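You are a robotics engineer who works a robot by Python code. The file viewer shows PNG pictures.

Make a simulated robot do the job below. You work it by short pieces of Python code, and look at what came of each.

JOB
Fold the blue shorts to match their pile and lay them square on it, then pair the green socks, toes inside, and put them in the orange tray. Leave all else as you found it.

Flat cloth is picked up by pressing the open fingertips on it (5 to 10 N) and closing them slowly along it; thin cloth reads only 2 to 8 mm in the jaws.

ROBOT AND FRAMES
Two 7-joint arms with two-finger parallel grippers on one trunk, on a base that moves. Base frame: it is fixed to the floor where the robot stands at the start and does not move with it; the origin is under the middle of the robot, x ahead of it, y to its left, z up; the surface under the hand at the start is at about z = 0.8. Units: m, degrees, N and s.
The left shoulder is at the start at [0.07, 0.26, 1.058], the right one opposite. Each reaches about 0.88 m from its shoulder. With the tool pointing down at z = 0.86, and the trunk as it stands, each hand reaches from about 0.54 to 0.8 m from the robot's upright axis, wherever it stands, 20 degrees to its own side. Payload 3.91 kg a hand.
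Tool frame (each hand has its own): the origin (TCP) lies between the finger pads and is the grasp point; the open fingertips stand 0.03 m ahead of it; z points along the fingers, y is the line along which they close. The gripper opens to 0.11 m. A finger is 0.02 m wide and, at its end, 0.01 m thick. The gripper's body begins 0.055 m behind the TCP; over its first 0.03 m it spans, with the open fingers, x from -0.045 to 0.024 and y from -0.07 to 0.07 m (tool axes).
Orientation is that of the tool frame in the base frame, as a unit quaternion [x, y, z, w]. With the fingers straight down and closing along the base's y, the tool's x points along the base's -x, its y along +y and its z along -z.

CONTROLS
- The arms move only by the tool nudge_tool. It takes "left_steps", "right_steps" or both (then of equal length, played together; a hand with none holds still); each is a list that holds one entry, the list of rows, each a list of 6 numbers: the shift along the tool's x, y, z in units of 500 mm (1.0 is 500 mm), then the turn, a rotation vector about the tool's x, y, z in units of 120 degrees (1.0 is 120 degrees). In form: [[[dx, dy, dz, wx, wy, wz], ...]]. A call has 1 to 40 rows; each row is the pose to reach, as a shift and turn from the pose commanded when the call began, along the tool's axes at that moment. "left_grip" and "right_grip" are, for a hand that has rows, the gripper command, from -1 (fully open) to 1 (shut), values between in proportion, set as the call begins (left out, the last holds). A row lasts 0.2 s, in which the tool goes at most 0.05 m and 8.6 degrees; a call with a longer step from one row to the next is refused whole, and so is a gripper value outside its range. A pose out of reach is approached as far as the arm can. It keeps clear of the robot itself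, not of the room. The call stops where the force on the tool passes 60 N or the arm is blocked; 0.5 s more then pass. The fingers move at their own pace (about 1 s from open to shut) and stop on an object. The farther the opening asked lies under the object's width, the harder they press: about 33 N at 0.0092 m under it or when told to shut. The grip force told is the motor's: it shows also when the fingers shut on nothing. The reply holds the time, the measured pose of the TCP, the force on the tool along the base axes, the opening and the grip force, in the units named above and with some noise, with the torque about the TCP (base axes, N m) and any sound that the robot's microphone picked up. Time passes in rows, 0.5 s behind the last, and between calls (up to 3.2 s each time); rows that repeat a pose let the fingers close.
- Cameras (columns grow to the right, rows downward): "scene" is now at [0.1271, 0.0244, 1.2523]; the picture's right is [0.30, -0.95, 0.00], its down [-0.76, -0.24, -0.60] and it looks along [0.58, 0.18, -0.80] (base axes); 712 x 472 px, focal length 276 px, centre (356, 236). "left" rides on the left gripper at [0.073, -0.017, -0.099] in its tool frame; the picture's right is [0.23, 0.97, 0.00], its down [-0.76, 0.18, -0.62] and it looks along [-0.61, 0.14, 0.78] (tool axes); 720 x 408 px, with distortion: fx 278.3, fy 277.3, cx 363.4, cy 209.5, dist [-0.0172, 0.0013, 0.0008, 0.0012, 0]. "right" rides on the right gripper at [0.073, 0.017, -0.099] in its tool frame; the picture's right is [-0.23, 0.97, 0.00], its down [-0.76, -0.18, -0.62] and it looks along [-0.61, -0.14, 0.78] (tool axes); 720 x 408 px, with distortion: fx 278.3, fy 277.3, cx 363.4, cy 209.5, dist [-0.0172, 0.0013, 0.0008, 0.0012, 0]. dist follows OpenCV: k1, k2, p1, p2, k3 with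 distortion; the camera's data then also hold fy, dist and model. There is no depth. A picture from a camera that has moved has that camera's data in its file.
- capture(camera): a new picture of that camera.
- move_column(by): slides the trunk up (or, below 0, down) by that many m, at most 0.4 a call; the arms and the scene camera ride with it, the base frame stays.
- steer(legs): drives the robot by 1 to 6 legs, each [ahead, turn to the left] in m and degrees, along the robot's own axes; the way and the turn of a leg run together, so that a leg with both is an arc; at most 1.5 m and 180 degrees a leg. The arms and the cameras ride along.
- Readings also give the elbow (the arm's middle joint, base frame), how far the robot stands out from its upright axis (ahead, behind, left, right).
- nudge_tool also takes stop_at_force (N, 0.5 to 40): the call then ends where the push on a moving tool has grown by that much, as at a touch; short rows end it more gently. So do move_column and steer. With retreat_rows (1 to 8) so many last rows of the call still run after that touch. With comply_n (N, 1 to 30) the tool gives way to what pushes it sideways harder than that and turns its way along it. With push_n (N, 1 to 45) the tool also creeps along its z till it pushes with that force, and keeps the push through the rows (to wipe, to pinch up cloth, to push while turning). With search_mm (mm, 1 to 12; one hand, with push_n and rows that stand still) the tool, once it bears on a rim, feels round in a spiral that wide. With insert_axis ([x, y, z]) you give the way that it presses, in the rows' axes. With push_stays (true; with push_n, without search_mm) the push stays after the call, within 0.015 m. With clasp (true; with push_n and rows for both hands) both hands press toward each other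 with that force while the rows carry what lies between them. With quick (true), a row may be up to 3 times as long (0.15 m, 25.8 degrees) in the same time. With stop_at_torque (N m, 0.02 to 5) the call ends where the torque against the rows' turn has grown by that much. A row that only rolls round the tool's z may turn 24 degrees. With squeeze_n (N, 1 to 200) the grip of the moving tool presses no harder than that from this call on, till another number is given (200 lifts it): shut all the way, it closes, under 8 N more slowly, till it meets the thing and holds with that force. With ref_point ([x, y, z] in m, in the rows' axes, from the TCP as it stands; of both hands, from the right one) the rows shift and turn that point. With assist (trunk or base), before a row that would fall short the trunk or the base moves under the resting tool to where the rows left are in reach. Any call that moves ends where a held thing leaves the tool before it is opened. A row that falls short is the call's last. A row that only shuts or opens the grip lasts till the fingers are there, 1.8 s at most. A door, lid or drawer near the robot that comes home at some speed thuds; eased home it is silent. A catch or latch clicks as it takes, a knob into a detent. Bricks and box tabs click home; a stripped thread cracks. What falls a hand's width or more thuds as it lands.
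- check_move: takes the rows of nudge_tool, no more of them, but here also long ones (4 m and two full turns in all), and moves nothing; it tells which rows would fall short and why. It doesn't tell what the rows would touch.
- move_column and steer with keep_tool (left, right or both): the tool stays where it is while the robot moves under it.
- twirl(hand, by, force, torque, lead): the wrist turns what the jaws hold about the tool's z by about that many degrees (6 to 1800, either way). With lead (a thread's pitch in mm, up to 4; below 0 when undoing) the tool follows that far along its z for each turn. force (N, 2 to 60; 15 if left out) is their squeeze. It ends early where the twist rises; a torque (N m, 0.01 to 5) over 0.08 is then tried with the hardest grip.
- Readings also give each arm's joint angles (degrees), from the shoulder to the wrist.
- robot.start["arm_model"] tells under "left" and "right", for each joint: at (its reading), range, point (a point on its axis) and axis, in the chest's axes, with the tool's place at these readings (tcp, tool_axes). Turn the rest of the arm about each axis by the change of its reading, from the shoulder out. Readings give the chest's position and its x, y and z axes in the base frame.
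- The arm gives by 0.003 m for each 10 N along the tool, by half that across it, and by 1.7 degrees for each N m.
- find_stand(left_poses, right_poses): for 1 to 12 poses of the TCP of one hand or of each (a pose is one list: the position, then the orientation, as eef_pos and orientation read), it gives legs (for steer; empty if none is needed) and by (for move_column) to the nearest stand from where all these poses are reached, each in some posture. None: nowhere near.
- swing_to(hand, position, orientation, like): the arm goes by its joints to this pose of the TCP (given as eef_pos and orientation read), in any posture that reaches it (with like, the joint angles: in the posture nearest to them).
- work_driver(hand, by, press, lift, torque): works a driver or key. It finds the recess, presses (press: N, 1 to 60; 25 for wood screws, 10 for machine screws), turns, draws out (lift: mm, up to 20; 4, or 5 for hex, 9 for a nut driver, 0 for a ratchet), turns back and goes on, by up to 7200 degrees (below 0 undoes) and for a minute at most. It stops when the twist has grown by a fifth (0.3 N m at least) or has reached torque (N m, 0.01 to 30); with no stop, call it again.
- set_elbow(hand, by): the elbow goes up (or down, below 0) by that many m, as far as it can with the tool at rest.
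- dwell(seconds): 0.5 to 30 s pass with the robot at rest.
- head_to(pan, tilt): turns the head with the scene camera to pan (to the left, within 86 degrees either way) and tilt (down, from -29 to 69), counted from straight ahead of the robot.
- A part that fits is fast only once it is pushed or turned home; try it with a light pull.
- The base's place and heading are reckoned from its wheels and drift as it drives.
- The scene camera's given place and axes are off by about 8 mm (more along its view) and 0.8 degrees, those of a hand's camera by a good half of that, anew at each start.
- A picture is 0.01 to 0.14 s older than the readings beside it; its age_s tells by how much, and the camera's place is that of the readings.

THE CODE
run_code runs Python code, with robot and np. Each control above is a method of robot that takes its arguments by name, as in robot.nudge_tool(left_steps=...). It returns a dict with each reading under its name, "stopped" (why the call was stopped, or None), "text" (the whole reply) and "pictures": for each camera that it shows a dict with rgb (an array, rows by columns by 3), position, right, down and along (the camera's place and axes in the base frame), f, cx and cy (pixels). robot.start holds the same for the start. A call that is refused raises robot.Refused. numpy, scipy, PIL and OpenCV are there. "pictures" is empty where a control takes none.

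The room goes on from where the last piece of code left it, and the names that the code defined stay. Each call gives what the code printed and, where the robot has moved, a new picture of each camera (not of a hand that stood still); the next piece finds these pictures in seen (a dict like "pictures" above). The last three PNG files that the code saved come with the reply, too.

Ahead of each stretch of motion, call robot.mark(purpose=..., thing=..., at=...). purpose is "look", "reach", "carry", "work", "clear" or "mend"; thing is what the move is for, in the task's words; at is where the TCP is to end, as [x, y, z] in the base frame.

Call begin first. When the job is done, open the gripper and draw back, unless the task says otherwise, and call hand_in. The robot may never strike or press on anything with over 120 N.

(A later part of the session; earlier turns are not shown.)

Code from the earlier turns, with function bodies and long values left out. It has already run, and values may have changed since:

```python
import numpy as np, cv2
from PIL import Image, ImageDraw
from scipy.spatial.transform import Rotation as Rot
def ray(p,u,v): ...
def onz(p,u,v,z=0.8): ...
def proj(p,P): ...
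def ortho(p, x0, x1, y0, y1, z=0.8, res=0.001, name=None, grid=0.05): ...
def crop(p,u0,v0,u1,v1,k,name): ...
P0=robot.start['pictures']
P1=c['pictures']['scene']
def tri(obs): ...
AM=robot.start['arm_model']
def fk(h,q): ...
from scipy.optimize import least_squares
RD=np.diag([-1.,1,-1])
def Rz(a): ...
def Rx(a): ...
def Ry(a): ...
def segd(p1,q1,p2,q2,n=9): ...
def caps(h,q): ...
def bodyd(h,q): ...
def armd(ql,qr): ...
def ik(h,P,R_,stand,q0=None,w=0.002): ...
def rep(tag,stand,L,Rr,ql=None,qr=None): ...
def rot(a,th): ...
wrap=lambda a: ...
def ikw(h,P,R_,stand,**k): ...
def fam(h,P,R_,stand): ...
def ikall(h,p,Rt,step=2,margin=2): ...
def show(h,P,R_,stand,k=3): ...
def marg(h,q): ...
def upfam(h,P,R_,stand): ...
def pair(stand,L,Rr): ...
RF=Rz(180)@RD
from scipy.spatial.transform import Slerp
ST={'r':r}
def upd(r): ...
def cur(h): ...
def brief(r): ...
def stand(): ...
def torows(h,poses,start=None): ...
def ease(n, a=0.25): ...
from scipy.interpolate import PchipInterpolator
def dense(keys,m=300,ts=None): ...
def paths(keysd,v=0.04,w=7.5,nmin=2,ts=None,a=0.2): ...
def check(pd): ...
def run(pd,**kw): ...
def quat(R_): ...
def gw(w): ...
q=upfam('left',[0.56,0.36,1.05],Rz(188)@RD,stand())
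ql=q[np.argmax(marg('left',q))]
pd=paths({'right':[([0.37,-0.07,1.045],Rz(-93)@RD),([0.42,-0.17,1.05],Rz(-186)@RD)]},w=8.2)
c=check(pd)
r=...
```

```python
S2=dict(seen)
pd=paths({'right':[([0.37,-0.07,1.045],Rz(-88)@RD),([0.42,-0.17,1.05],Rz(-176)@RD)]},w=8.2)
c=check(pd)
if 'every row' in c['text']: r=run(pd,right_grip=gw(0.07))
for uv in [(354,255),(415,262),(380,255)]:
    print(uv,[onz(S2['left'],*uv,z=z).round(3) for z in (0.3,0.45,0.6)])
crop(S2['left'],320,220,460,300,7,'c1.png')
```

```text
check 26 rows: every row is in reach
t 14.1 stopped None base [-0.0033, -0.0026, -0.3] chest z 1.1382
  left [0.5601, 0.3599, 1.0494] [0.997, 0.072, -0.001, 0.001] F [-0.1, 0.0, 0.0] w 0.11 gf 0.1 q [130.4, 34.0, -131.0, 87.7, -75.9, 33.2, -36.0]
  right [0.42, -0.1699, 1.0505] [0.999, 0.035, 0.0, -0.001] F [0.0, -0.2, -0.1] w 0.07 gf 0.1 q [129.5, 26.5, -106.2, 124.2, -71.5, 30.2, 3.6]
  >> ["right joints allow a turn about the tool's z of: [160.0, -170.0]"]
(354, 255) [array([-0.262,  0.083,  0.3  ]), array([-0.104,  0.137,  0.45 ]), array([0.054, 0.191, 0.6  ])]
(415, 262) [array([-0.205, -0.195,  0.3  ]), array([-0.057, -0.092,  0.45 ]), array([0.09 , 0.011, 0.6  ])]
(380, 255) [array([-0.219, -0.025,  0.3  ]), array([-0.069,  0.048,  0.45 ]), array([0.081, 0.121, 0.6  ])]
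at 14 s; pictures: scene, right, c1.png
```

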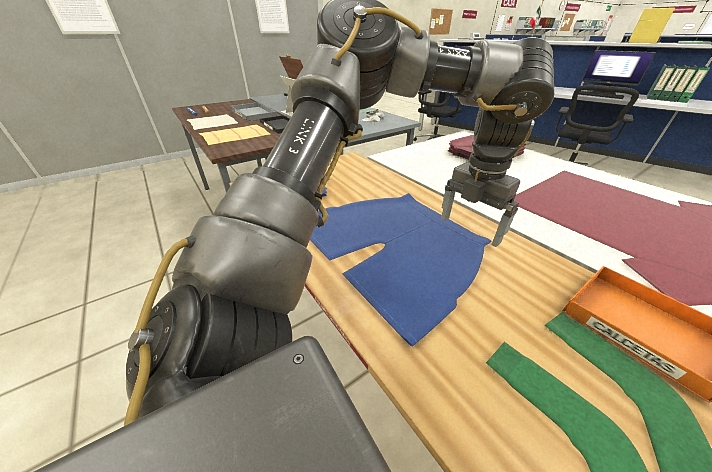

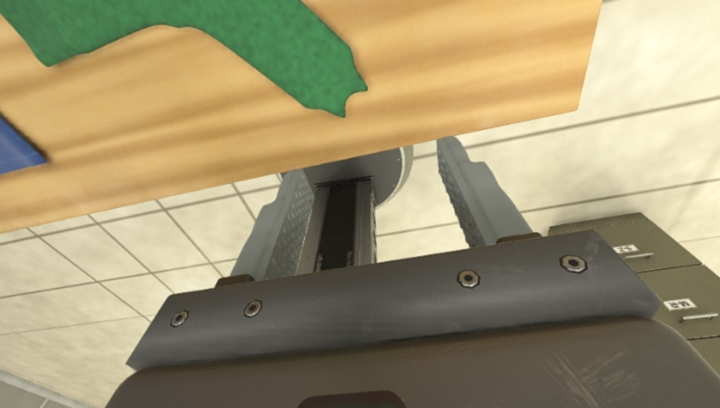

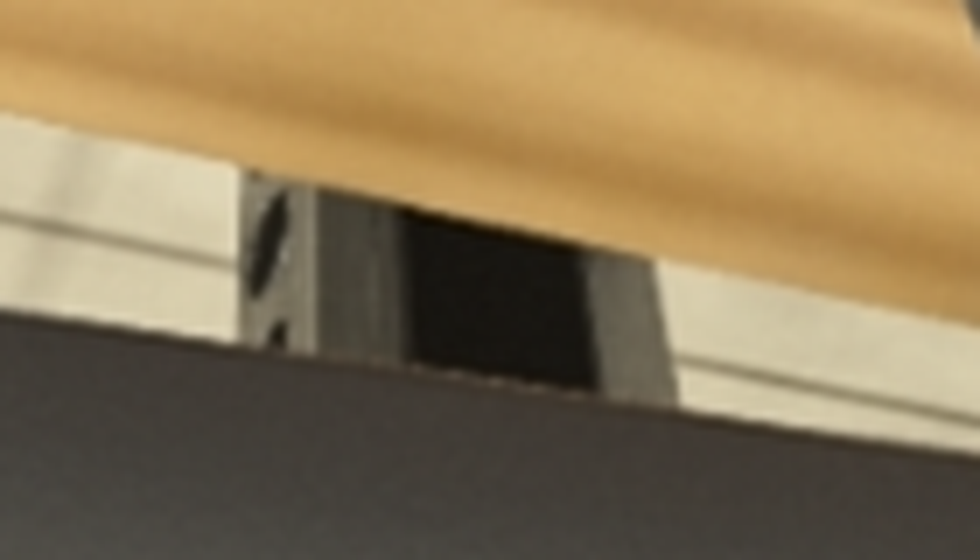

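```python
S3=dict(seen); 
for uv in [(317,185),(371,178)]:
    print(uv,[onz(S3['right'],*uv,z=z).round(3) for z in (0.15,0.2,0.25,0.3)])
for uv in [(365,255),(414,262)]:
    d=ray(S2['left'],*uv); o=S2['left']['position']; print([ (o+d*(x-o[0])/d[0]).round(3) for x in (0,-0.05,-0.1,-0.15)])
ortho(S3['scene'],0.25,1.0,-0.2,1.0,z=0.805,name='o1.png')
ortho(S2['left'],0.25,1.0,-0.3,0.9,z=0.805,name='o2.png')
ortho(S2['right'],0.25,1.0,-0.5,0.7,z=0.805,name='o3.png')
```

```text
(317, 185) [array([-0.129,  0.121,  0.15 ]), array([-0.097,  0.106,  0.2  ]), array([-0.066,  0.091,  0.25 ]), array([-0.035,  0.076,  0.3  ])]
(371, 178) [array([-0.13 , -0.113,  0.15 ]), array([-0.099, -0.116,  0.2  ]), array([-0.067, -0.12 ,  0.25 ]), array([-0.036, -0.123,  0.3  ])]
[array([0.   , 0.135, 0.537]), array([-0.05 ,  0.115,  0.488]), array([-0.1  ,  0.095,  0.44 ]), array([-0.15 ,  0.075,  0.391])]
[array([ 0.   , -0.048,  0.509]), array([-0.05 , -0.082,  0.459]), array([-0.1  , -0.117,  0.408]), array([-0.15 , -0.151,  0.357])]
at 14 s; pictures: o1.png, o2.png, o3.png
```

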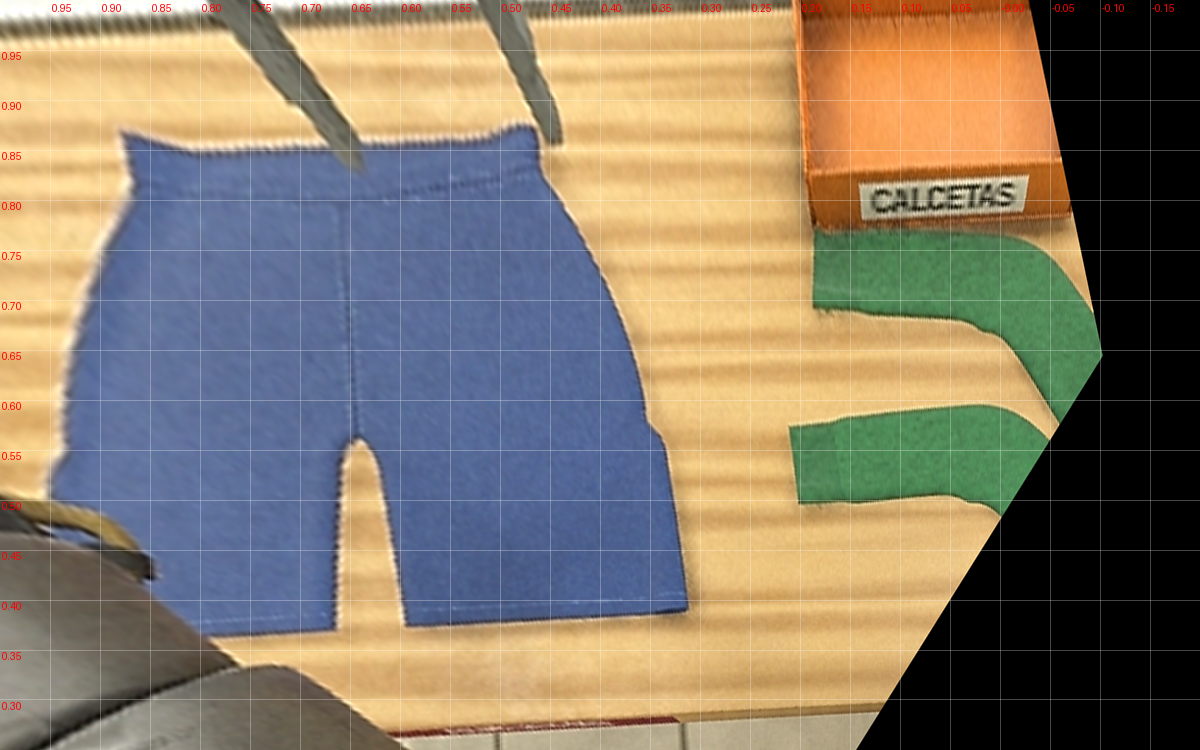

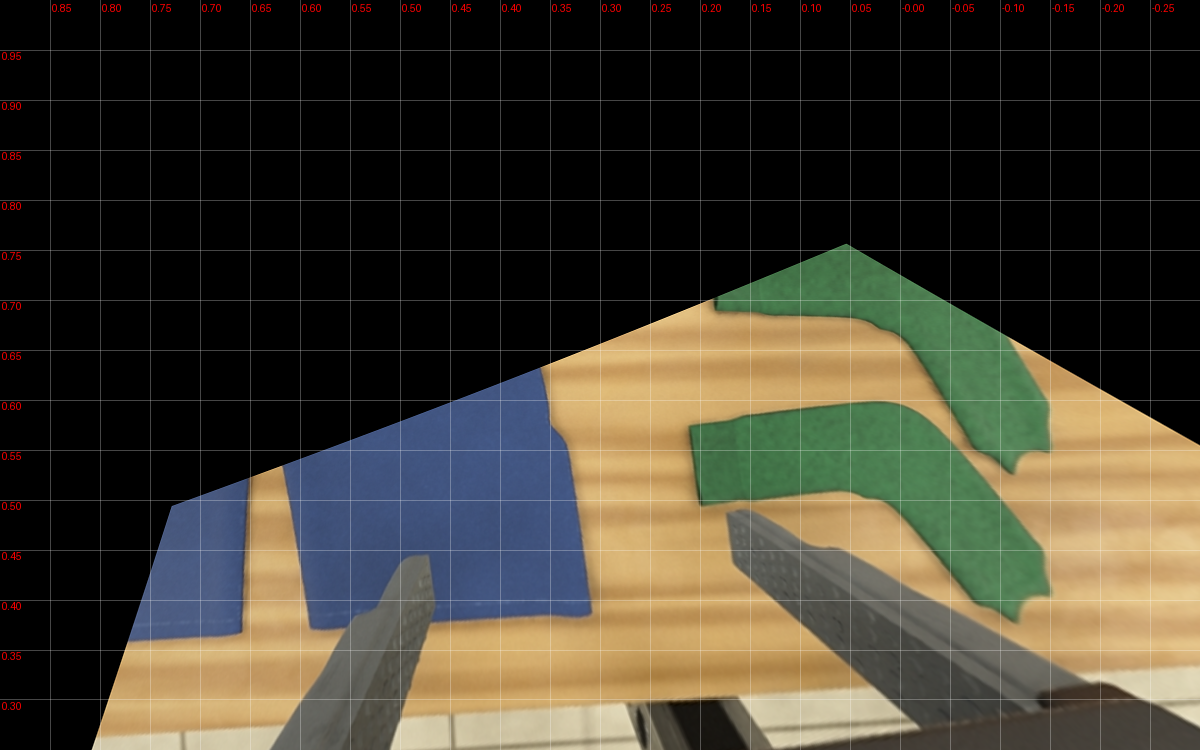

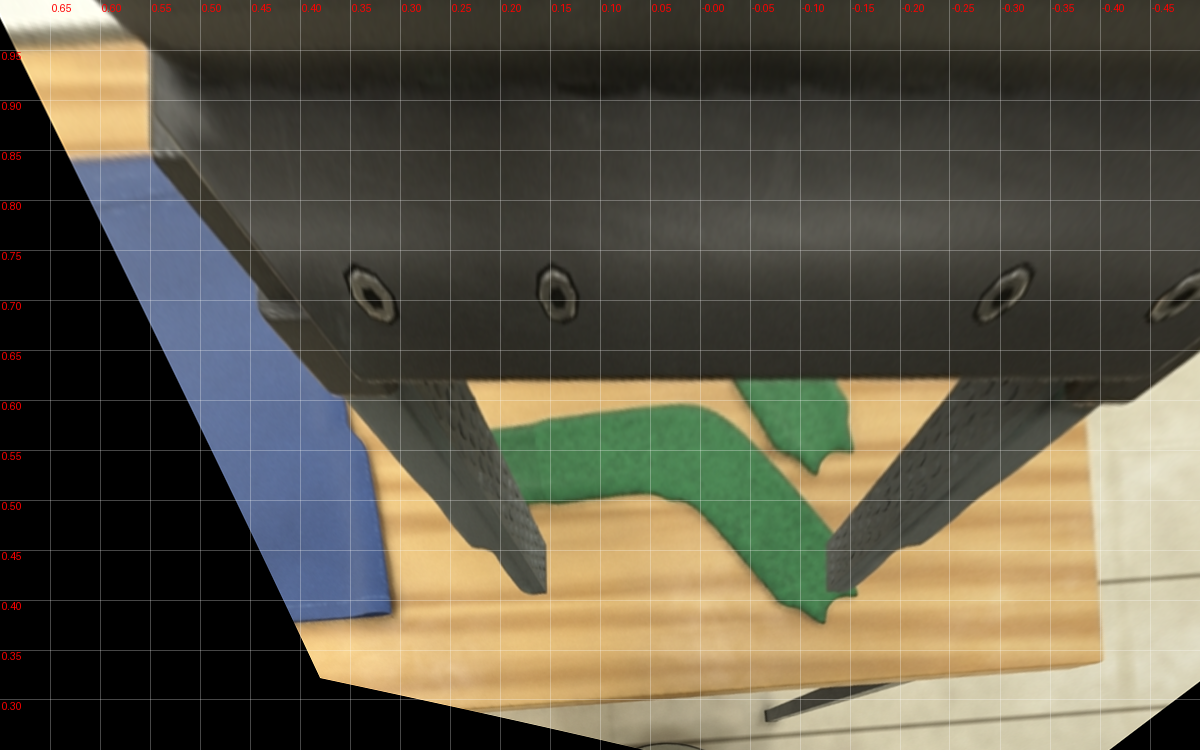

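```python
zc=1.138
for xa in [0.08,0.11]:
 for ya in [0.78,0.82,0.86]:
    for hd in [10,3,-4,-11,-18]:
        st=(xa,ya,hd,zc); print('pick ',st,pair(st,([0.83,0.825,0.835],Rz(4)@Ry(-20)@RF),([0.39,0.92,0.835],Rz(4)@Ry(5)@RF)))
    for hd in [-30,-38,-46,-54]:
        st=(xa,ya,hd,zc); print('place',st,pair(st,([0.85,0.525,0.845],Rz(4)@Ry(-15)@Rx(20)@RF),([0.42,0.375,0.845],Rz(4)@Rx(35)@RF)))
print((Rx(35)@RF)[:,2],(Ry(-15)@RF)[:,2])
```

```text
pick  (0.08, 0.78, 10, 1.138) (0, 11)
pick  (0.08, 0.78, 3, 1.138) (0, 3)
pick  (0.08, 0.78, -4, 1.138) (34, 0)
pick  (0.08, 0.78, -11, 1.138) (49, 0)
pick  (0.08, 0.78, -18, 1.138) (37, 0)
place (0.08, 0.78, -30, 1.138) (0, 19)
place (0.08, 0.78, -38, 1.138) (0, 23)
place (0.08, 0.78, -46, 1.138) (0, 24)
place (0.08, 0.78, -54, 1.138) (0, 21)
pick  (0.08, 0.82, 10, 1.138) (0, 9)
pick  (0.08, 0.82, 3, 1.138) (0, 8)
pick  (0.08, 0.82, -4, 1.138) (3, 0)
pick  (0.08, 0.82, -11, 1.138) (52, 0)
pick  (0.08, 0.82, -18, 1.138) (41, 0)
place (0.08, 0.82, -30, 1.138) (0, 19)
place (0.08, 0.82, -38, 1.138) (0, 23)
place (0.08, 0.82, -46, 1.138) (0, 23)
place (0.08, 0.82, -54, 1.138) (0, 20)
pick  (0.08, 0.86, 10, 1.138) (0, 6)
pick  (0.08, 0.86, 3, 1.138) (0, 8)
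pick  (0.08, 0.86, -4, 1.138) (0, 7)
pick  (0.08, 0.86, -11, 1.138) (30, 0)
pick  (0.08, 0.86, -18, 1.138) (49, 0)
place (0.08, 0.86, -30, 1.138) (0, 20)
place (0.08, 0.86, -38, 1.138) (0, 22)
place (0.08, 0.86, -46, 1.138) (0, 19)
place (0.08, 0.86, -54, 1.138) (0, 5)
pick  (0.11, 0.78, 10, 1.138) (0, 6)
pick  (0.11, 0.78, 3, 1.138) (17, 0)
pick  (0.11, 0.78, -4, 1.138) (51, 0)
pick  (0.11, 0.78, -11, 1.138) (39, 0)
pick  (0.11, 0.78, -18, 1.138) (28, 0)
place (0.11, 0.78, -30, 1.138) (0, 15)
place (0.11, 0.78, -38, 1.138) (0, 20)
place (0.11, 0.78, -46, 1.138) (0, 23)
place (0.11, 0.78, -54, 1.138) (0, 25)
pick  (0.11, 0.82, 10, 1.138) (0, 6)
pick  (0.11, 0.82, 3, 1.138) (0, 5)
pick  (0.11, 0.82, -4, 1.138) (55, 0)
pick  (0.11, 0.82, -11, 1.138) (46, 0)
pick  (0.11, 0.82, -18, 1.138) (32, 0)
place (0.11, 0.82, -30, 1.138) (0, 17)
place (0.11, 0.82, -38, 1.138) (0, 21)
place (0.11, 0.82, -46, 1.138) (0, 23)
place (0.11, 0.82, -54, 1.138) (0, 20)
pick  (0.11, 0.86, 10, 1.138) (0, 4)
pick  (0.11, 0.86, 3, 1.138) (0, 5)
pick  (0.11, 0.86, -4, 1.138) L[93, -18, -138, 33, -53, 22, -17] m5 R[91, -18, -98, 112, -79, 2, 32] m5 arm 0.019 body 0.237 0.097
pick  (0.11, 0.86, -11, 1.138) (50, 0)
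pick  (0.11, 0.86, -18, 1.138) (35, 0)
place (0.11, 0.86, -30, 1.138) (0, 17)
place (0.11, 0.86, -38, 1.138) (0, 22)
place (0.11, 0.86, -46, 1.138) (0, 20)
place (0.11, 0.86, -54, 1.138) (0, 20)
[ 0.          0.57357644 -0.81915204] [ 0.25881905  0.         -0.96592583]
at 14 s; pictures: none, as the robot has not moved
```

```python
def win(h,P,R_,xa,ya,zc,hds=range(-70,61,4),m=5):
    ok=[hd for hd in hds if (lambda q: len(q) and marg(h,q).max()>=m)(upfam(h,P,R_,(xa,ya,hd,zc)))]
    if not ok: return '-'
    s=[];a=ok[0];b=a
    for v in ok[1:]:
        if v==b+hds.step: b=v
        else: s.append((a,b)); a=b=v
    return s+[(a,b)]
keys=[('hem pinch','right',[0.39,0.92,0.835],Rz(4)@RF),
('hem lifted','right',[0.42,0.80,0.98],Rz(4)@Rx(15)@RF),
('waist pinch','left',[0.83,0.825,0.835],Rz(4)@Ry(-15)@RF),
('hem top','right',[0.40,0.635,1.10],Rz(4)@Rx(25)@RF),
('waist top','left',[0.84,0.665,1.0],Rz(4)@Ry(-25)@RF),
('hem 3/4','right',[0.41,0.50,1.02],Rz(4)@Rx(30)@RF),
('waist 3/4','left',[0.845,0.59,0.95],Rz(4)@Ry(-25)@RF),
('hem place','right',[0.42,0.375,0.845],Rz(4)@Rx(30)@RF),
('waist place','left',[0.85,0.525,0.845],Rz(4)@Ry(-20)@RF),
('waist place tilt','left',[0.85,0.525,0.845],Rz(4)@Ry(-20)@Rx(15)@RF)]
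import time; t0=time.time()
for ya in [0.72,0.78]:
    print('ya',ya)
    for n,h,P,R_ in keys: print('  ',n,win(h,P,R_,0.09,ya,1.138))
print(time.time()-t0)
```

```text
ya 0.72
   hem pinch [(18, 46), (54, 54)]
   hem lifted [(-14, 10), (18, 18)]
   waist pinch [(-70, -2)]
   hem top [(-54, -14), (-6, -6)]
   waist top [(-50, -10)]
   hem 3/4 [(-62, -22), (-14, -10)]
   waist 3/4 [(-58, -18)]
   hem place [(-58, -6), (10, 34)]
   waist place [(-70, -30)]
   waist place tilt [(-70, -42)]
ya 0.78
   hem pinch [(10, 30), (42, 42)]
   hem lifted [(-26, -2), (6, 10)]
   waist pinch [(-70, -62), (-54, -6)]
   hem top [(-58, -18), (-10, -6)]
   waist top [(-54, -18)]
   hem 3/4 [(-62, -18), (-10, -10)]
   waist 3/4 [(-62, -26)]
   hem place [(-58, 38)]
   waist place [(-70, -38)]
   waist place tilt [(-70, -54)]
2.0817220211029053
at 14 s; pictures: none, as the robot has not moved
```

```python
def simlegs(legs,st=None):
    x,y,h=(stand() if st is None else st)[:3]; h=np.radians(h)
    for d,a in legs:
        a=np.radians(a)
        if abs(a)<1e-6: x+=d*np.cos(h); y+=d*np.sin(h)
        else: x+=d/a*(np.sin(h+a)-np.sin(h)); y-=d/a*(np.cos(h+a)-np.cos(h))
        h+=a
    return np.array([x,y,np.degrees(h)])
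tgt=np.array([0.09,0.76,18])
sol=least_squares(lambda v:(simlegs([[0.05,v[0]],[v[1],0],[0.05,v[2]]])-tgt)*[1,1,0.01],[85,0.7,-66]).x
legs=[[0.05,float(sol[0])],[float(sol[1]),0.0],[0.05,float(sol[2])]]; print(legs)
robot.mark(purpose='reach',thing='blue shorts',at=[0.54,0.73,1.05])
r=upd(robot.steer(legs=legs)); brief(r); print(stand())
r=upd(robot.head_to(pan=12,tilt=50))
```

```text
[[0.05, 87.62738864275127], [0.6918261438827409, 0.0], [0.05, -69.62738864275138]]
t 25.1 stopped None base [0.1246, 0.7668, 17.0] chest z 1.1382
  left [0.5551, 1.2793, 1.0494] [0.976, 0.217, -0.001, 0.002] F [-0.1, -0.1, -0.1] w 0.11 gf 0.0 q [130.4, 34.1, -130.9, 87.6, -75.9, 33.2, -36.5]
  right [0.5785, 0.7316, 1.0499] [0.983, 0.186, -0.001, 0.0] F [0.1, -0.2, 0.1] w 0.07 gf 0.0 q [129.3, 26.4, -106.2, 124.1, -71.7, 30.1, 3.4]
(0.1268, 0.7695, np.float64(17.25353581024577), 1.1382)
at 27 s; pictures: scene, right, left
```

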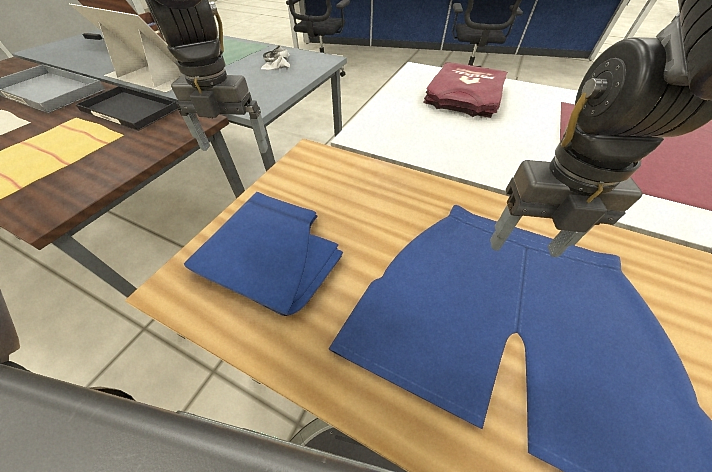

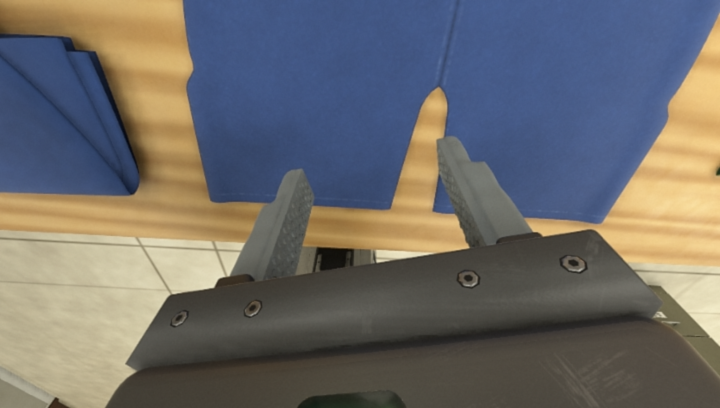

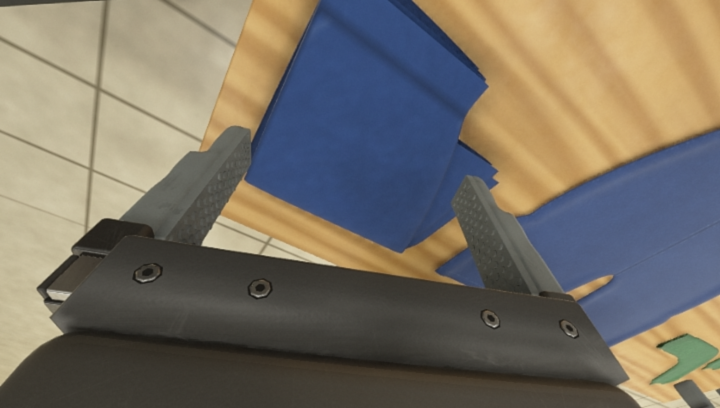

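```python
S4=dict(seen)
ortho(S4['scene'],0.2,1.0,0.25,1.5,z=0.805,name='o1.png')
ortho(S4['right'],0.2,1.0,0.25,1.5,z=0.805,name='o2.png')
crop(S4['scene'],165,175,365,335,6,'c1.png')
```

```text
at 27 s; pictures: o1.png, o2.png, c1.png
```

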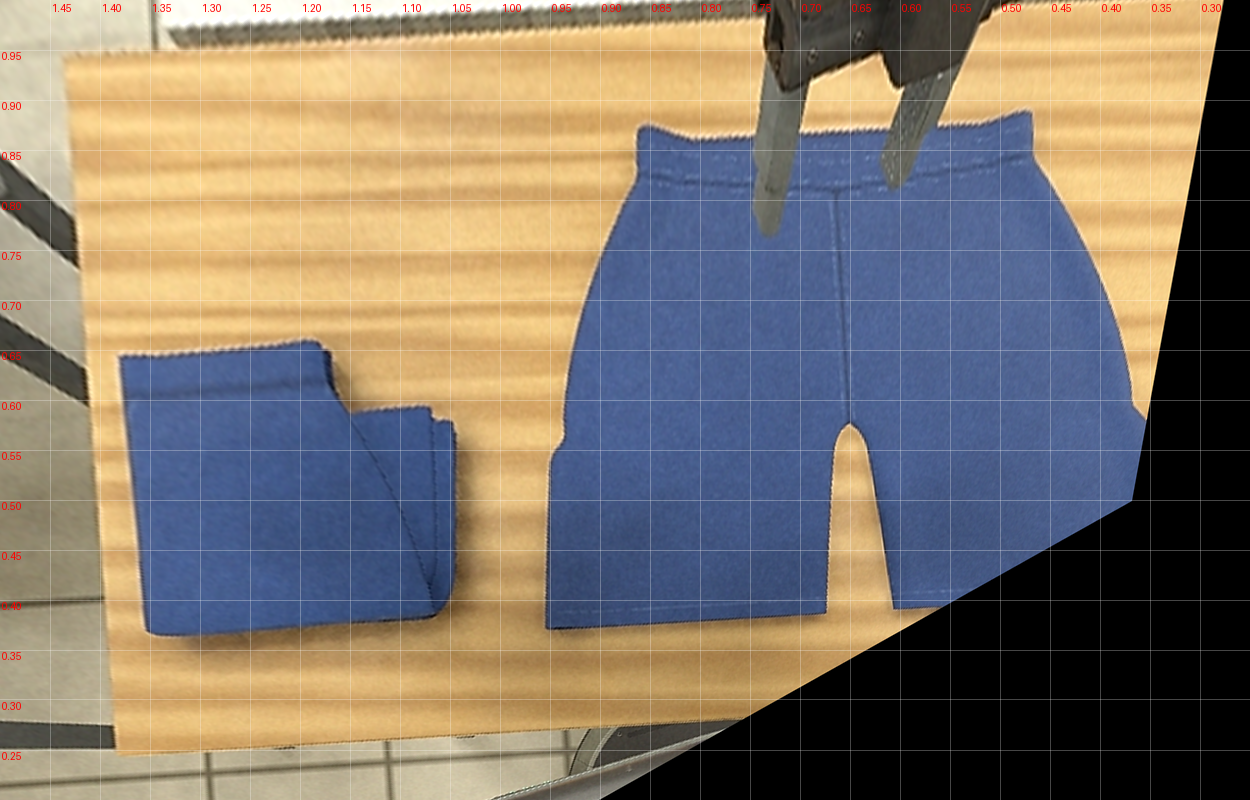

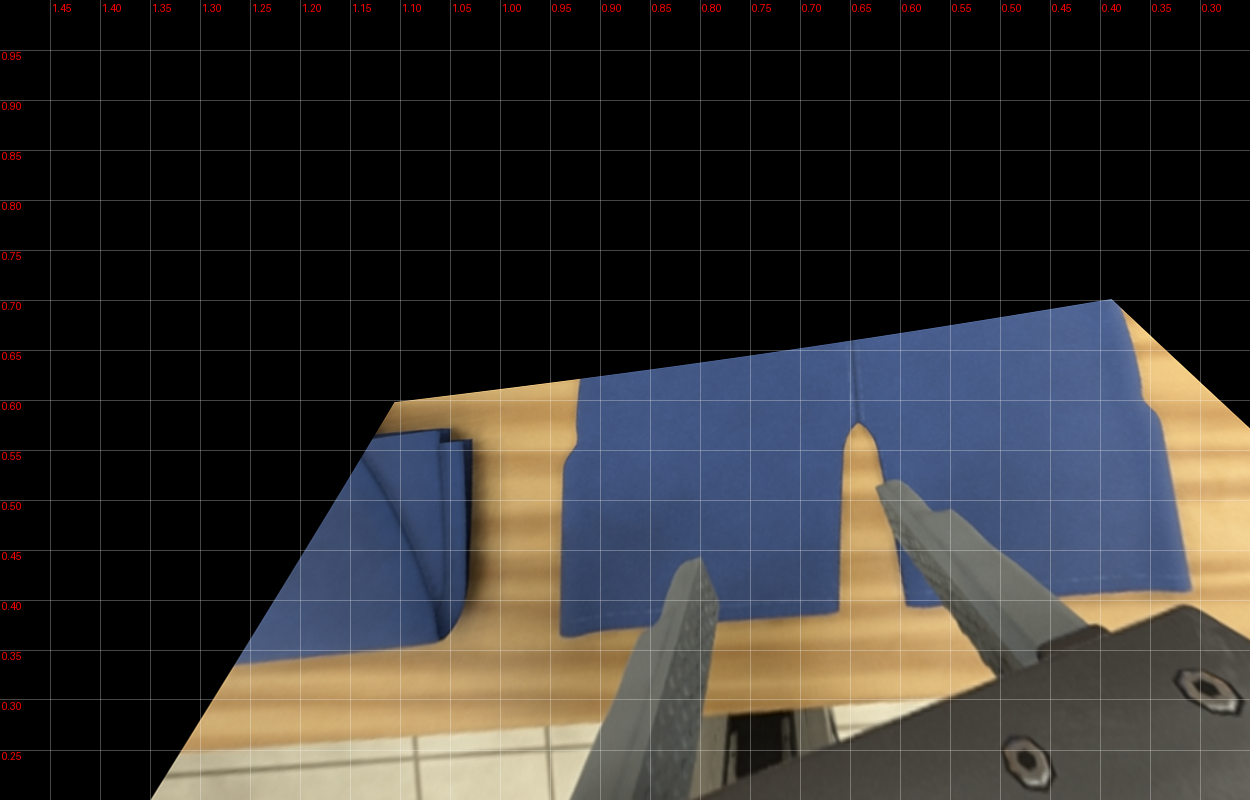

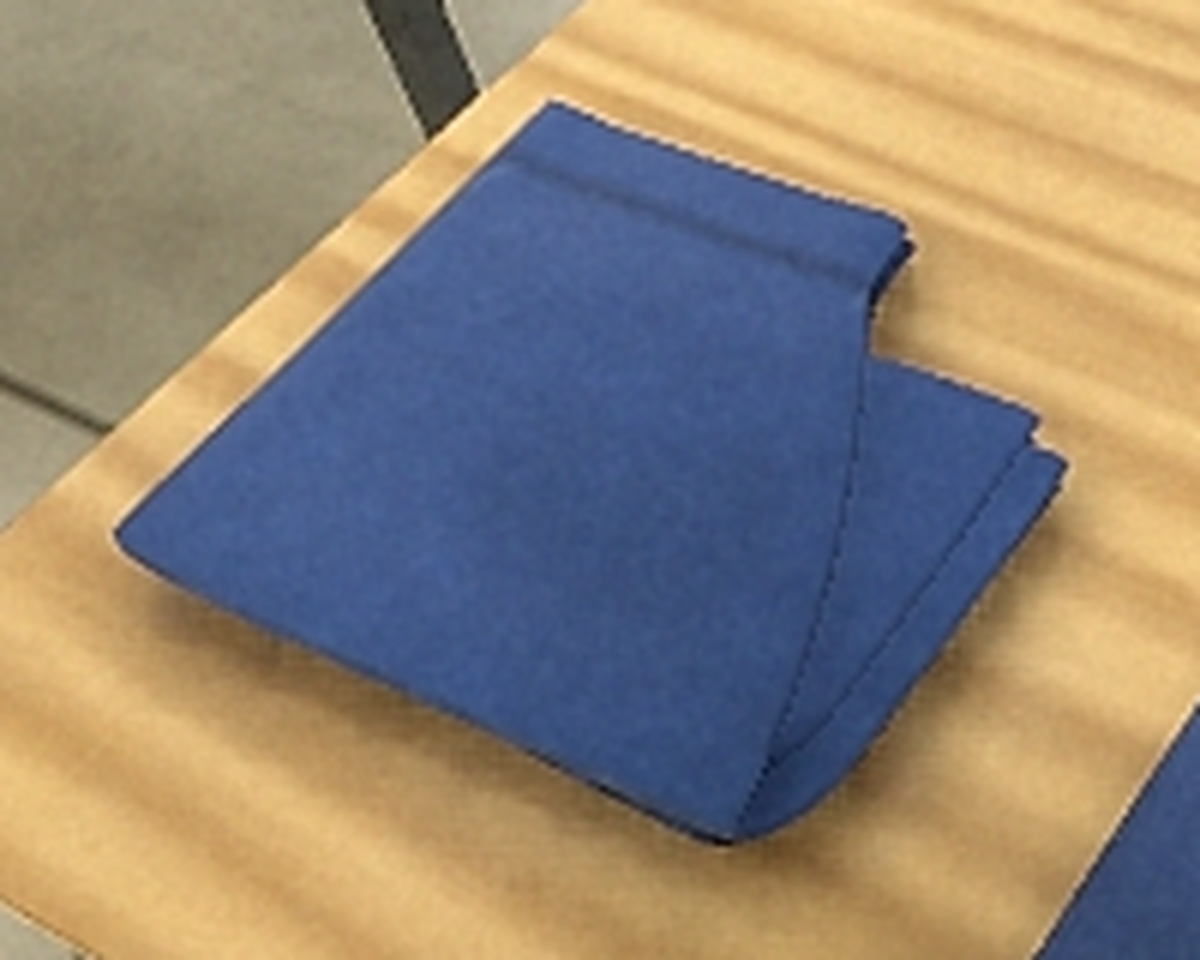

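```python
def chan(rgb,kind):
    a=rgb.astype(np.float32)
    return (a[...,0]/(a.sum(-1)+1)*255) if kind!='t' else a[...,2]/(a.sum(-1)+1)*255
def refine(p,P,kind='c',z=0.805,half=0.03,wn=14):
    res=0.001; im=ortho(p,P[0]-half,P[0]+half,P[1]-half,P[1]+half,z=z,res=res)
    g=cv2.GaussianBlur(im[...,0].astype(np.float32) if kind=='c' else im[...,2].astype(np.float32),(0,0),1.5)
    c=np.array([[[half/res,half/res]]],np.float32)
    for _ in range(2): c=cv2.cornerSubPix(g,c,(wn,wn),(-1,-1),(3,40,0.01))
    u,v=c[0,0]; X=np.array([P[0]+half-v*res,P[1]+half-u*res,z])
    im=cv2.resize(im,None,fx=2,fy=2); cv2.circle(im,(int(u*2+0.5),int(v*2+0.5)),2,(255,0,0),-1)
    return X,proj(p,X),im[:120,:120]
pics={'P0s':P0['scene'],'P0l':P0['left'],'P0r':P0['right'],'P1s':P1,'S2l':S2['left'],'S2r':S2['right'],'S3s':S3['scene'],'S3r':S3['right'],'S4s':S4['scene'],'S4r':S4['right'],'S4l':S4['left']}
F={'LHo':(0.36,0.955),'LHi':(0.37,0.662),'RHi':(0.374,0.593),'RHo':(0.388,0.311),'c1a':(0.573,0.21),'c1b':(0.497,0.201),'c2b':(0.692,0.187),'t1a':(0.378,-0.12),'t1b':(0.404,-0.153),'t2a':(0.527,-0.114),'t2b':(0.548,-0.152)}
vis={'P0s':['LHo','LHi','RHi','RHo','c1a','c1b','t1a','t1b','t2a','t2b'],'P0l':['LHi','RHi','c1a','c1b'],'P0r':['RHo'],'P1s':['LHo','LHi','RHi','RHo','c1a','c1b','c2b'],
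 'S2l':['LHi','RHi','RHo','c1a','c1b','c2b','t1a','t1b','t2a','t2b'],'S2r':['RHo','t1a','t2a','t2b'],'S3s':['LHi','RHi','RHo','c1a','c1b','c2b'],'S3r':['RHo','c1b','t1a','t1b'],
 'S4s':['LHo','LHi','RHi'],'S4r':['LHo','LHi','RHi','RHo'],'S4l':['LHo']}
OBS=[]; sheet=np.zeros((120*len(vis),120*11,3),np.uint8)
for i,(k,fs) in enumerate(vis.items()):
    for f in fs:
        P=np.array(F[f])+((0.014,0) if k.startswith('S4') else (0,0))
        if k in('S4r','S4l') and f=='LHo': P=np.array([0.365,0.94])
        X,uv,im=refine(pics[k],P); OBS.append((k,f,uv)); j=list(F).index(f)
        sheet[i*120:i*120+im.shape[0],j*120:j*120+im.shape[1]]=im
Image.fromarray(sheet).save('c1.png')
```

```text
at 27 s; pictures: c1.png
```

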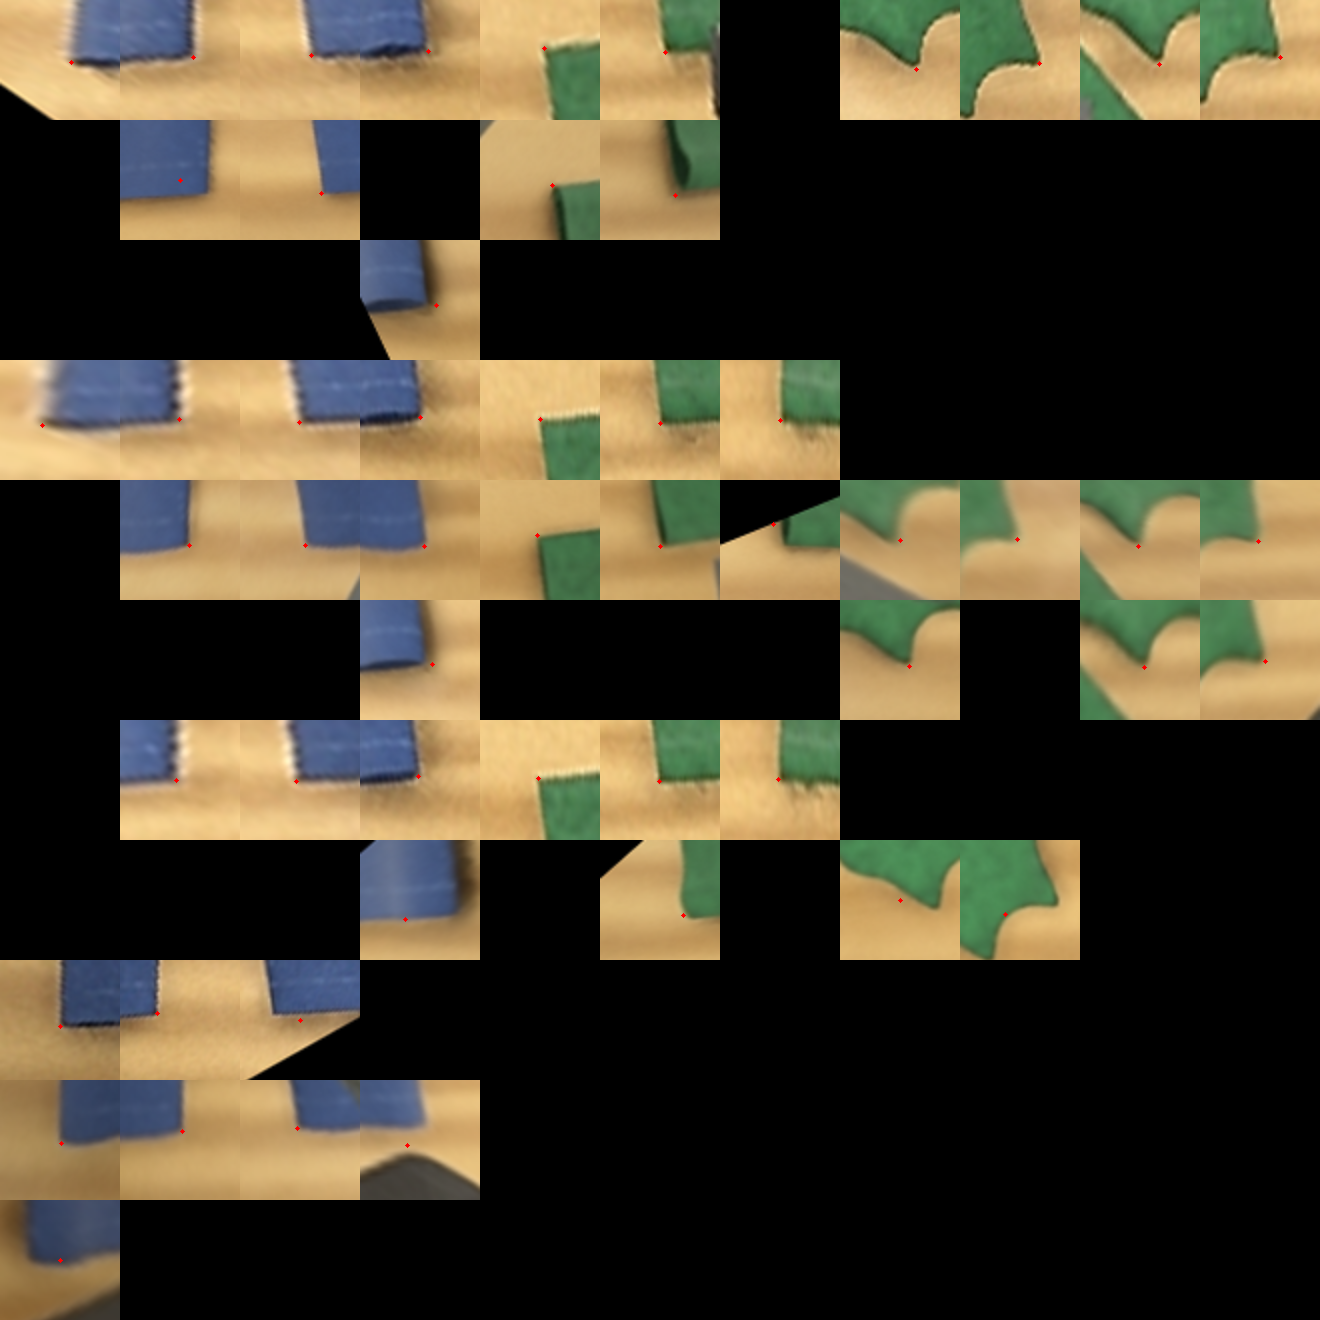

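```python
fix={('P0l','LHi'):(89,72),('P0l','c1a'):(78,66),('P0l','c1b'):(85,70),('P0r','RHo'):(66,65),('S2l','c2b'):(65,65),('S2r','RHo'):(66,63),('S3r','RHo'):(97,75),('S3r','c1b'):(86,78),('S3r','t1a'):(98,68),('S3r','t1b'):(98,63),('S4s','RHi'):(33,54),('S4r','RHo'):(67,46),('S4l','LHo'):(30,62)}
O2=[]
for k,f,uv in OBS:
    if (k,f) in fix:
        P=np.array(F[f])+((0.014,0) if k.startswith('S4') else (0,0))
        if k in('S4r','S4l') and f=='LHo': P=np.array([0.365,0.94])
        a,b=fix[(k,f)]; uv=proj(pics[k],[P[0]+0.03-b/2000,P[1]+0.03-a/2000,0.805])
    O2.append((k,f,uv))
# crotch apex
for k,P in {'P1s':(0.567,0.648),'S4s':(0.577,0.651),'S4r':(0.577,0.642),'S3s':(0.562,0.642)}.items():
    O2.append((k,'cr',proj(pics[k],[P[0],P[1],0.8 if k=='P1s' else 0.805])))
F['cr']=(0.565,0.645)
def corr(p,e):
    M=np.array([p['right'],p['down'],p['along']]).T; U,_,Vt=np.linalg.svd(M); M=U@Vt
    M2=M@Rot.from_rotvec(e[3:]).as_matrix(); q=dict(p)
    q['position']=np.array(p['position'])+M@e[:3]; q['right'],q['down'],q['along']=M2.T; return q
names=list(F)
def res(v,full=False):
    E={'s':v[0:6],'l':v[6:12],'r':v[12:18]}; b=v[18:21]; zt=v[21]; X=v[22:].reshape(-1,3); out=[]
    C={k:corr(p,E[k[-1]]) for k,p in pics.items()}
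    for k,f,uv in O2:
        P=X[names.index(f)]
        if k.startswith('S4'): P=Rz(np.degrees(b[2]))@(P-[0.5,0.7,0])+[0.5+b[0],0.7+b[1],0]
        out+=list((proj(C[k],P)-uv)/0.9)
    if full: return np.array(out).reshape(-1,2)
    out+=list(E['s']/np.r_[0.005,0.005,0.008,[0.009]*3])+list(E['l']/np.r_[[0.003]*3,[0.005]*3])+list(E['r']/np.r_[[0.003]*3,[0.005]*3])
    out+=list((X[:,2]-zt-0.004)/0.002)
    return np.array(out)
v0=np.r_[np.zeros(21),0.8,np.array([list(F[n])+[0.804] for n in names]).ravel()]
sol=least_squares(res,v0,loss='soft_l1'); v=sol.x
print('scene',v[:3].round(4),np.degrees(v[3:6]).round(2));print('left',v[6:9].round(4),np.degrees(v[9:12]).round(2));print('right',v[12:15].round(4),np.degrees(v[15:18]).round(2))
print('base',v[18:20].round(4),np.degrees(v[20]).round(2),'zt',v[21].round(4)); print(dict(zip(names,v[22:].reshape(-1,3).round(3).tolist())))
e=res(v,True); print('rms',np.sqrt((e**2).mean()),[(k,f,x.round(1)) for (k,f,_),x in zip(O2,e) if np.abs(x).max()>1.8])
CE={'scene':v[0:6].copy(),'left':v[6:12].copy(),'right':v[12:18].copy()}
def C(d,c): return corr(d[c],CE[c])
```

```text
scene [ 0.002  -0.0028 -0.0025] [-0.79 -0.14 -0.3 ]
left [0.001  0.0007 0.0016] [-0.19  0.45 -0.03]
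right [-0.0023  0.0006 -0.0026] [ 0.04 -0.57  0.21]
base [0.0202 0.0136] 0.22 zt 0.7993
{'LHo': [0.346, 0.936, 0.806], 'LHi': [0.365, 0.653, 0.802], 'RHi': [0.369, 0.586, 0.803], 'RHo': [0.386, 0.303, 0.806], 'c1a': [0.574, 0.205, 0.803], 'c1b': [0.494, 0.195, 0.806], 'c2b': [0.689, 0.181, 0.805], 't1a': [0.374, -0.133, 0.802], 't1b': [0.403, -0.167, 0.802], 't2a': [0.524, -0.125, 0.803], 't2b': [0.548, -0.164, 0.803], 'cr': [0.555, 0.632, 0.803]}
rms 0.35456084389993375 []
at 27 s; pictures: none, as the robot has not moved
```

```python
s4,l4,r4=C(S4,'scene'),C(S4,'left'),C(S4,'right')
crop(S4['left'],220,0,520,270,4,'c1.png'); crop(S4['right'],0,10,200,210,5,'c2.png')
ortho(s4,0.3,0.95,0.25,1.05,z=0.804,res=0.0007,name='o1.png')
```

```text
at 27 s; pictures: c1.png, c2.png, o1.png
```

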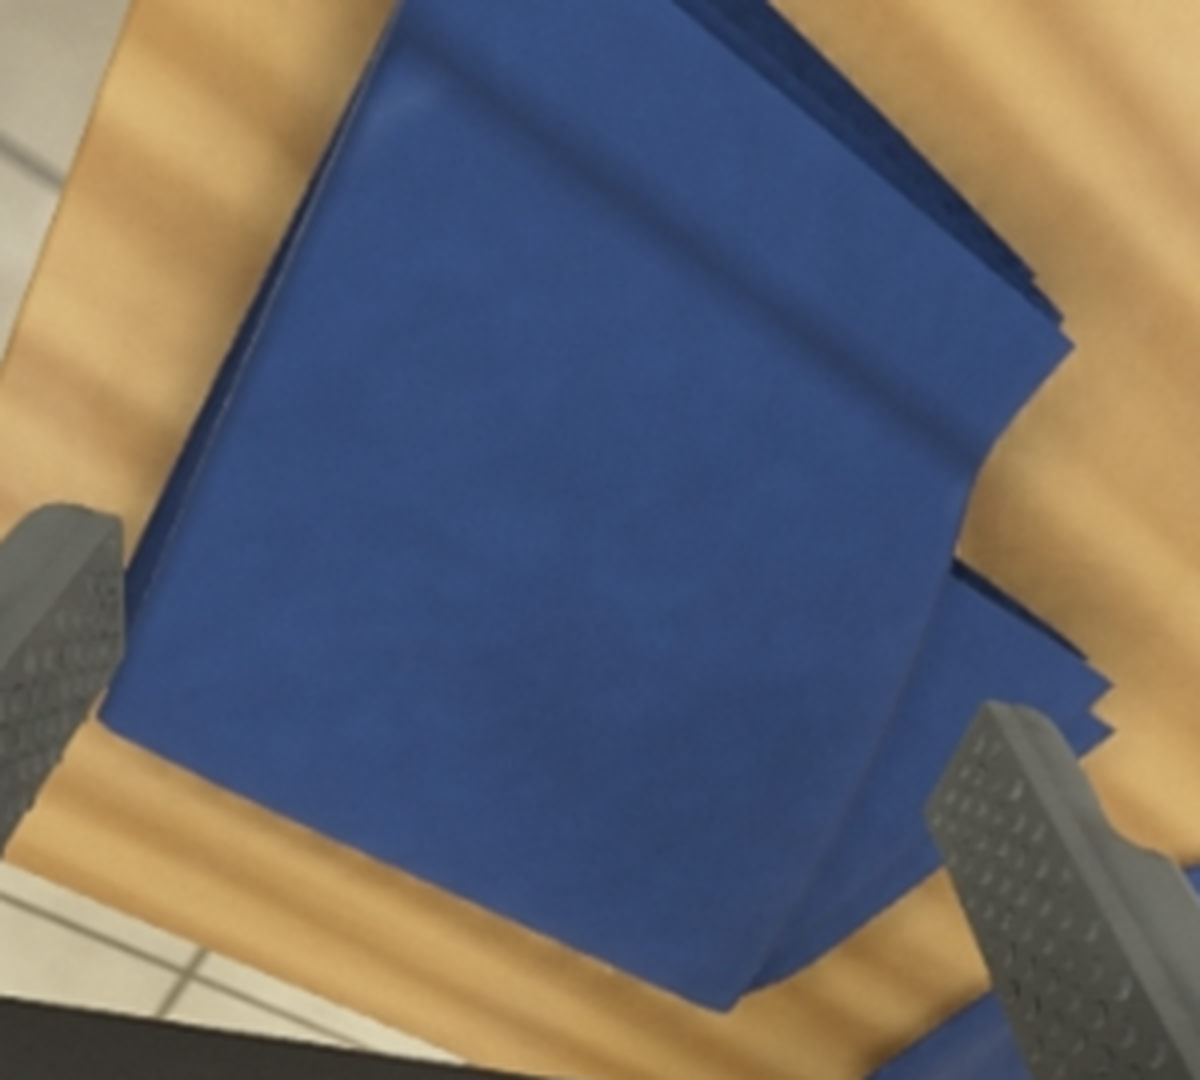

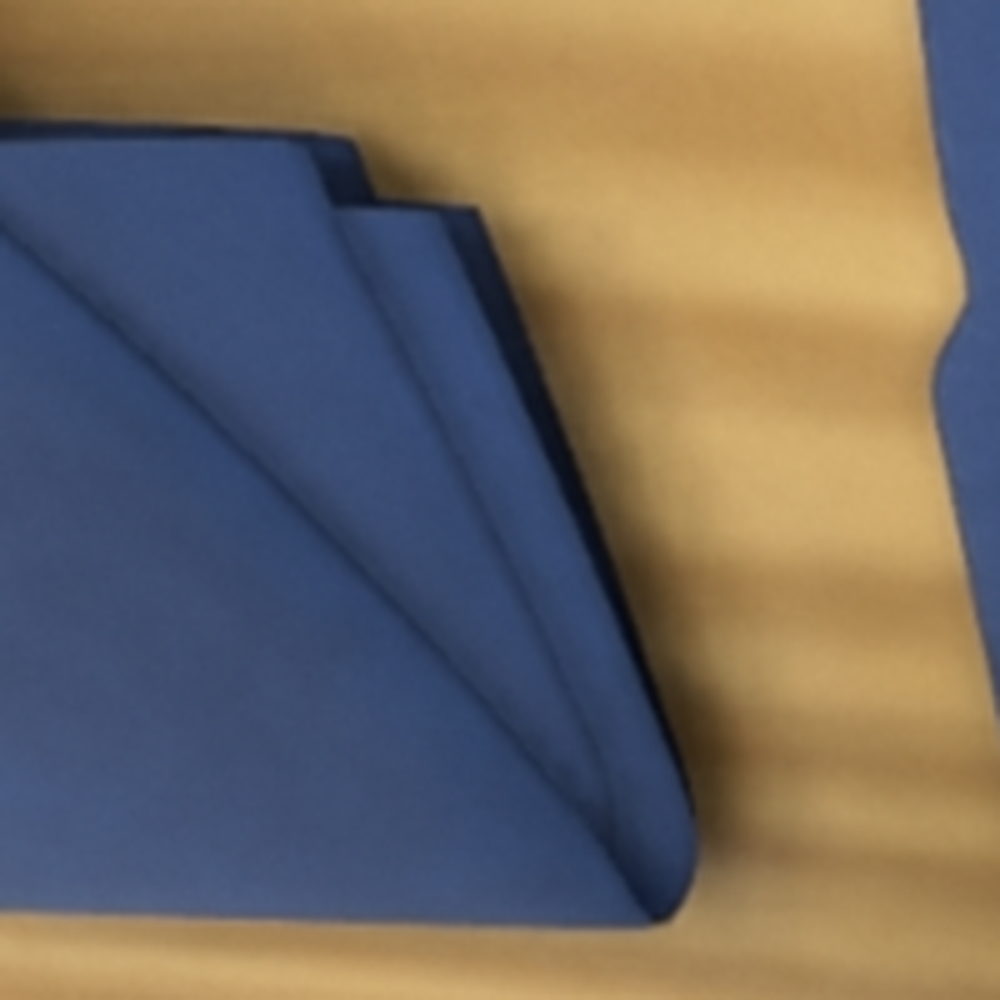

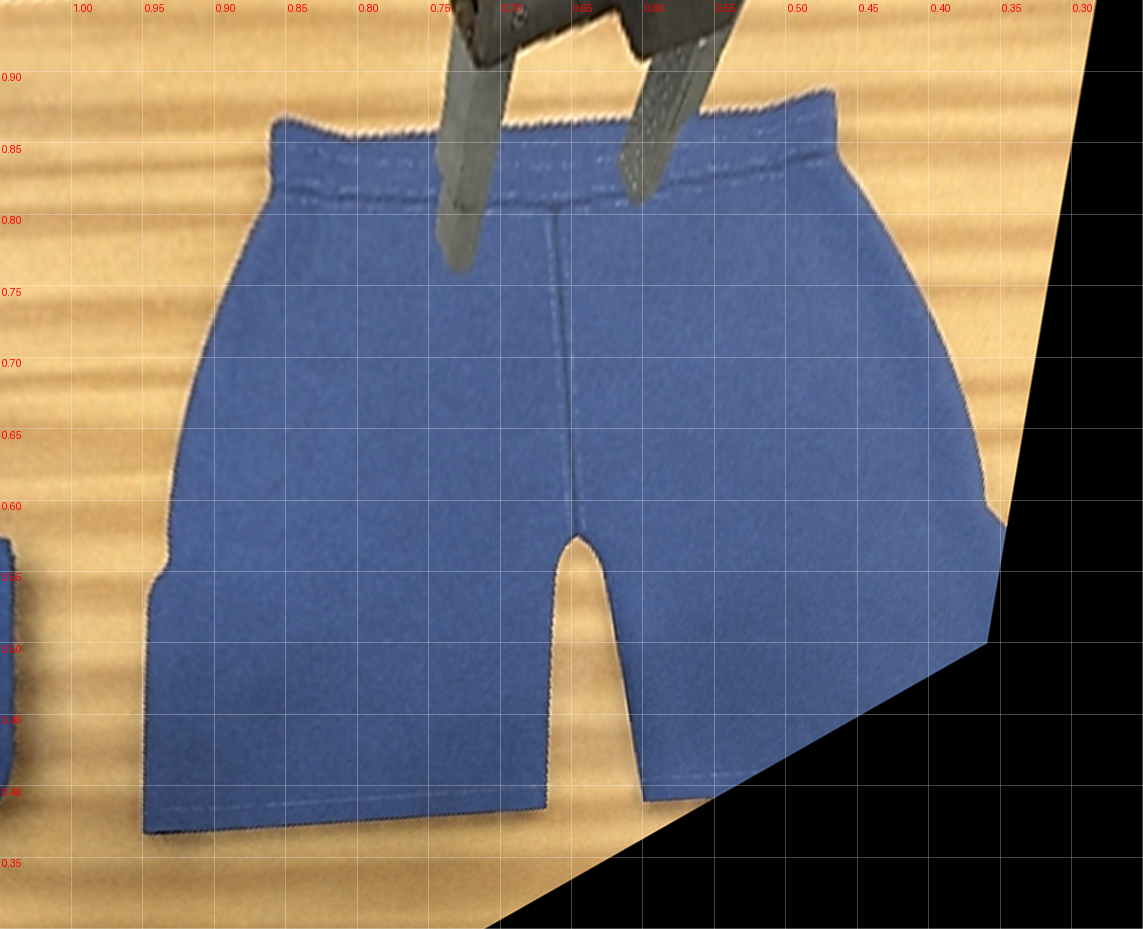

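```python
def t2(*obs): return tri([(p,u-0.5,v-0.5) for p,u,v in obs])
print('near left',t2((s4,184.2,264.2),(l4,245,179.5)))
print('near right',t2((s4,286.7,315.5),(l4,402,252.5),(r4,132,195)))
print('waist right',t2((s4,315.8,211.3),(l4,488.8,86.3)))
print('leg1',t2((s4,338.7,244.5),(l4,498,171.3),(r4,61,38.6)))
print('leg2',t2((s4,343.3,252),(l4,498.5,182.5),(r4,87,52)))
print('waist left',[onz(s4,255.8,191.5,z).round(3) for z in (0.83,0.84,0.85)])
ortho(s4,0.3,0.75,0.95,1.45,z=0.84,res=0.0005,name='o1.png')
st=stand()
for P in ([0.392,0.912,0.835],[0.40,0.912,0.835]):
  for t in (0,8,15):
    q=upfam('right',P,Rz(2)@Ry(t)@RF,st); print(P,t,len(q),q[np.argmax(marg('right',q))].round() if len(q) else None)
pd=paths({'right':[([0.46,0.85,0.95],Rz(8)@RF),([0.394,0.911,0.87],Rz(2)@RF),([0.394,0.911,0.83],Rz(2)@RF)]})
check(pd)
```

```text
near left (array([0.356 , 1.3221, 0.8283]), [array([0.2, 0. ]), array([-0.2,  0.1])])
near right (array([0.3766, 1.0514, 0.8243]), [array([ 0.6, -0.5]), array([-1. ,  0.5]), array([ 0.6, -0.3])])
waist right (array([0.6346, 1.1634, 0.8284]), [array([-0.1,  0. ]), array([ 0.2, -0. ])])
leg1 (array([0.576 , 1.0567, 0.8205]), [array([0.2, 0.5]), array([ 0.2, -0.2]), array([-1.4, -0.1])])
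leg2 (array([0.565 , 1.0375, 0.8171]), [array([0.2, 0.3]), array([ 0.2, -0.2]), array([-1.,  0.])])
waist left [array([0.613, 1.347, 0.83 ]), array([0.606, 1.337, 0.84 ]), array([0.599, 1.327, 0.85 ])]
[0.392, 0.912, 0.835] 0 5 [  96.  -16. -104.  117.  -74.   -2.   57.]
[0.392, 0.912, 0.835] 8 8 [  94.  -11. -102.  114.  -71.    3.   50.]
[0.392, 0.912, 0.835] 15 10 [  91.   -8. -101.  112.  -69.    7.   45.]
[0.4, 0.912, 0.835] 0 6 [  96.  -15. -103.  116.  -74.   -2.   56.]
[0.4, 0.912, 0.835] 8 8 [  97.  -11. -106.  114.  -66.    4.   50.]
[0.4, 0.912, 0.835] 15 12 [  94.   -8. -104.  111.  -65.    9.   44.]
check 11 rows: every row is in reach
at 27 s; pictures: scene, o1.png
```

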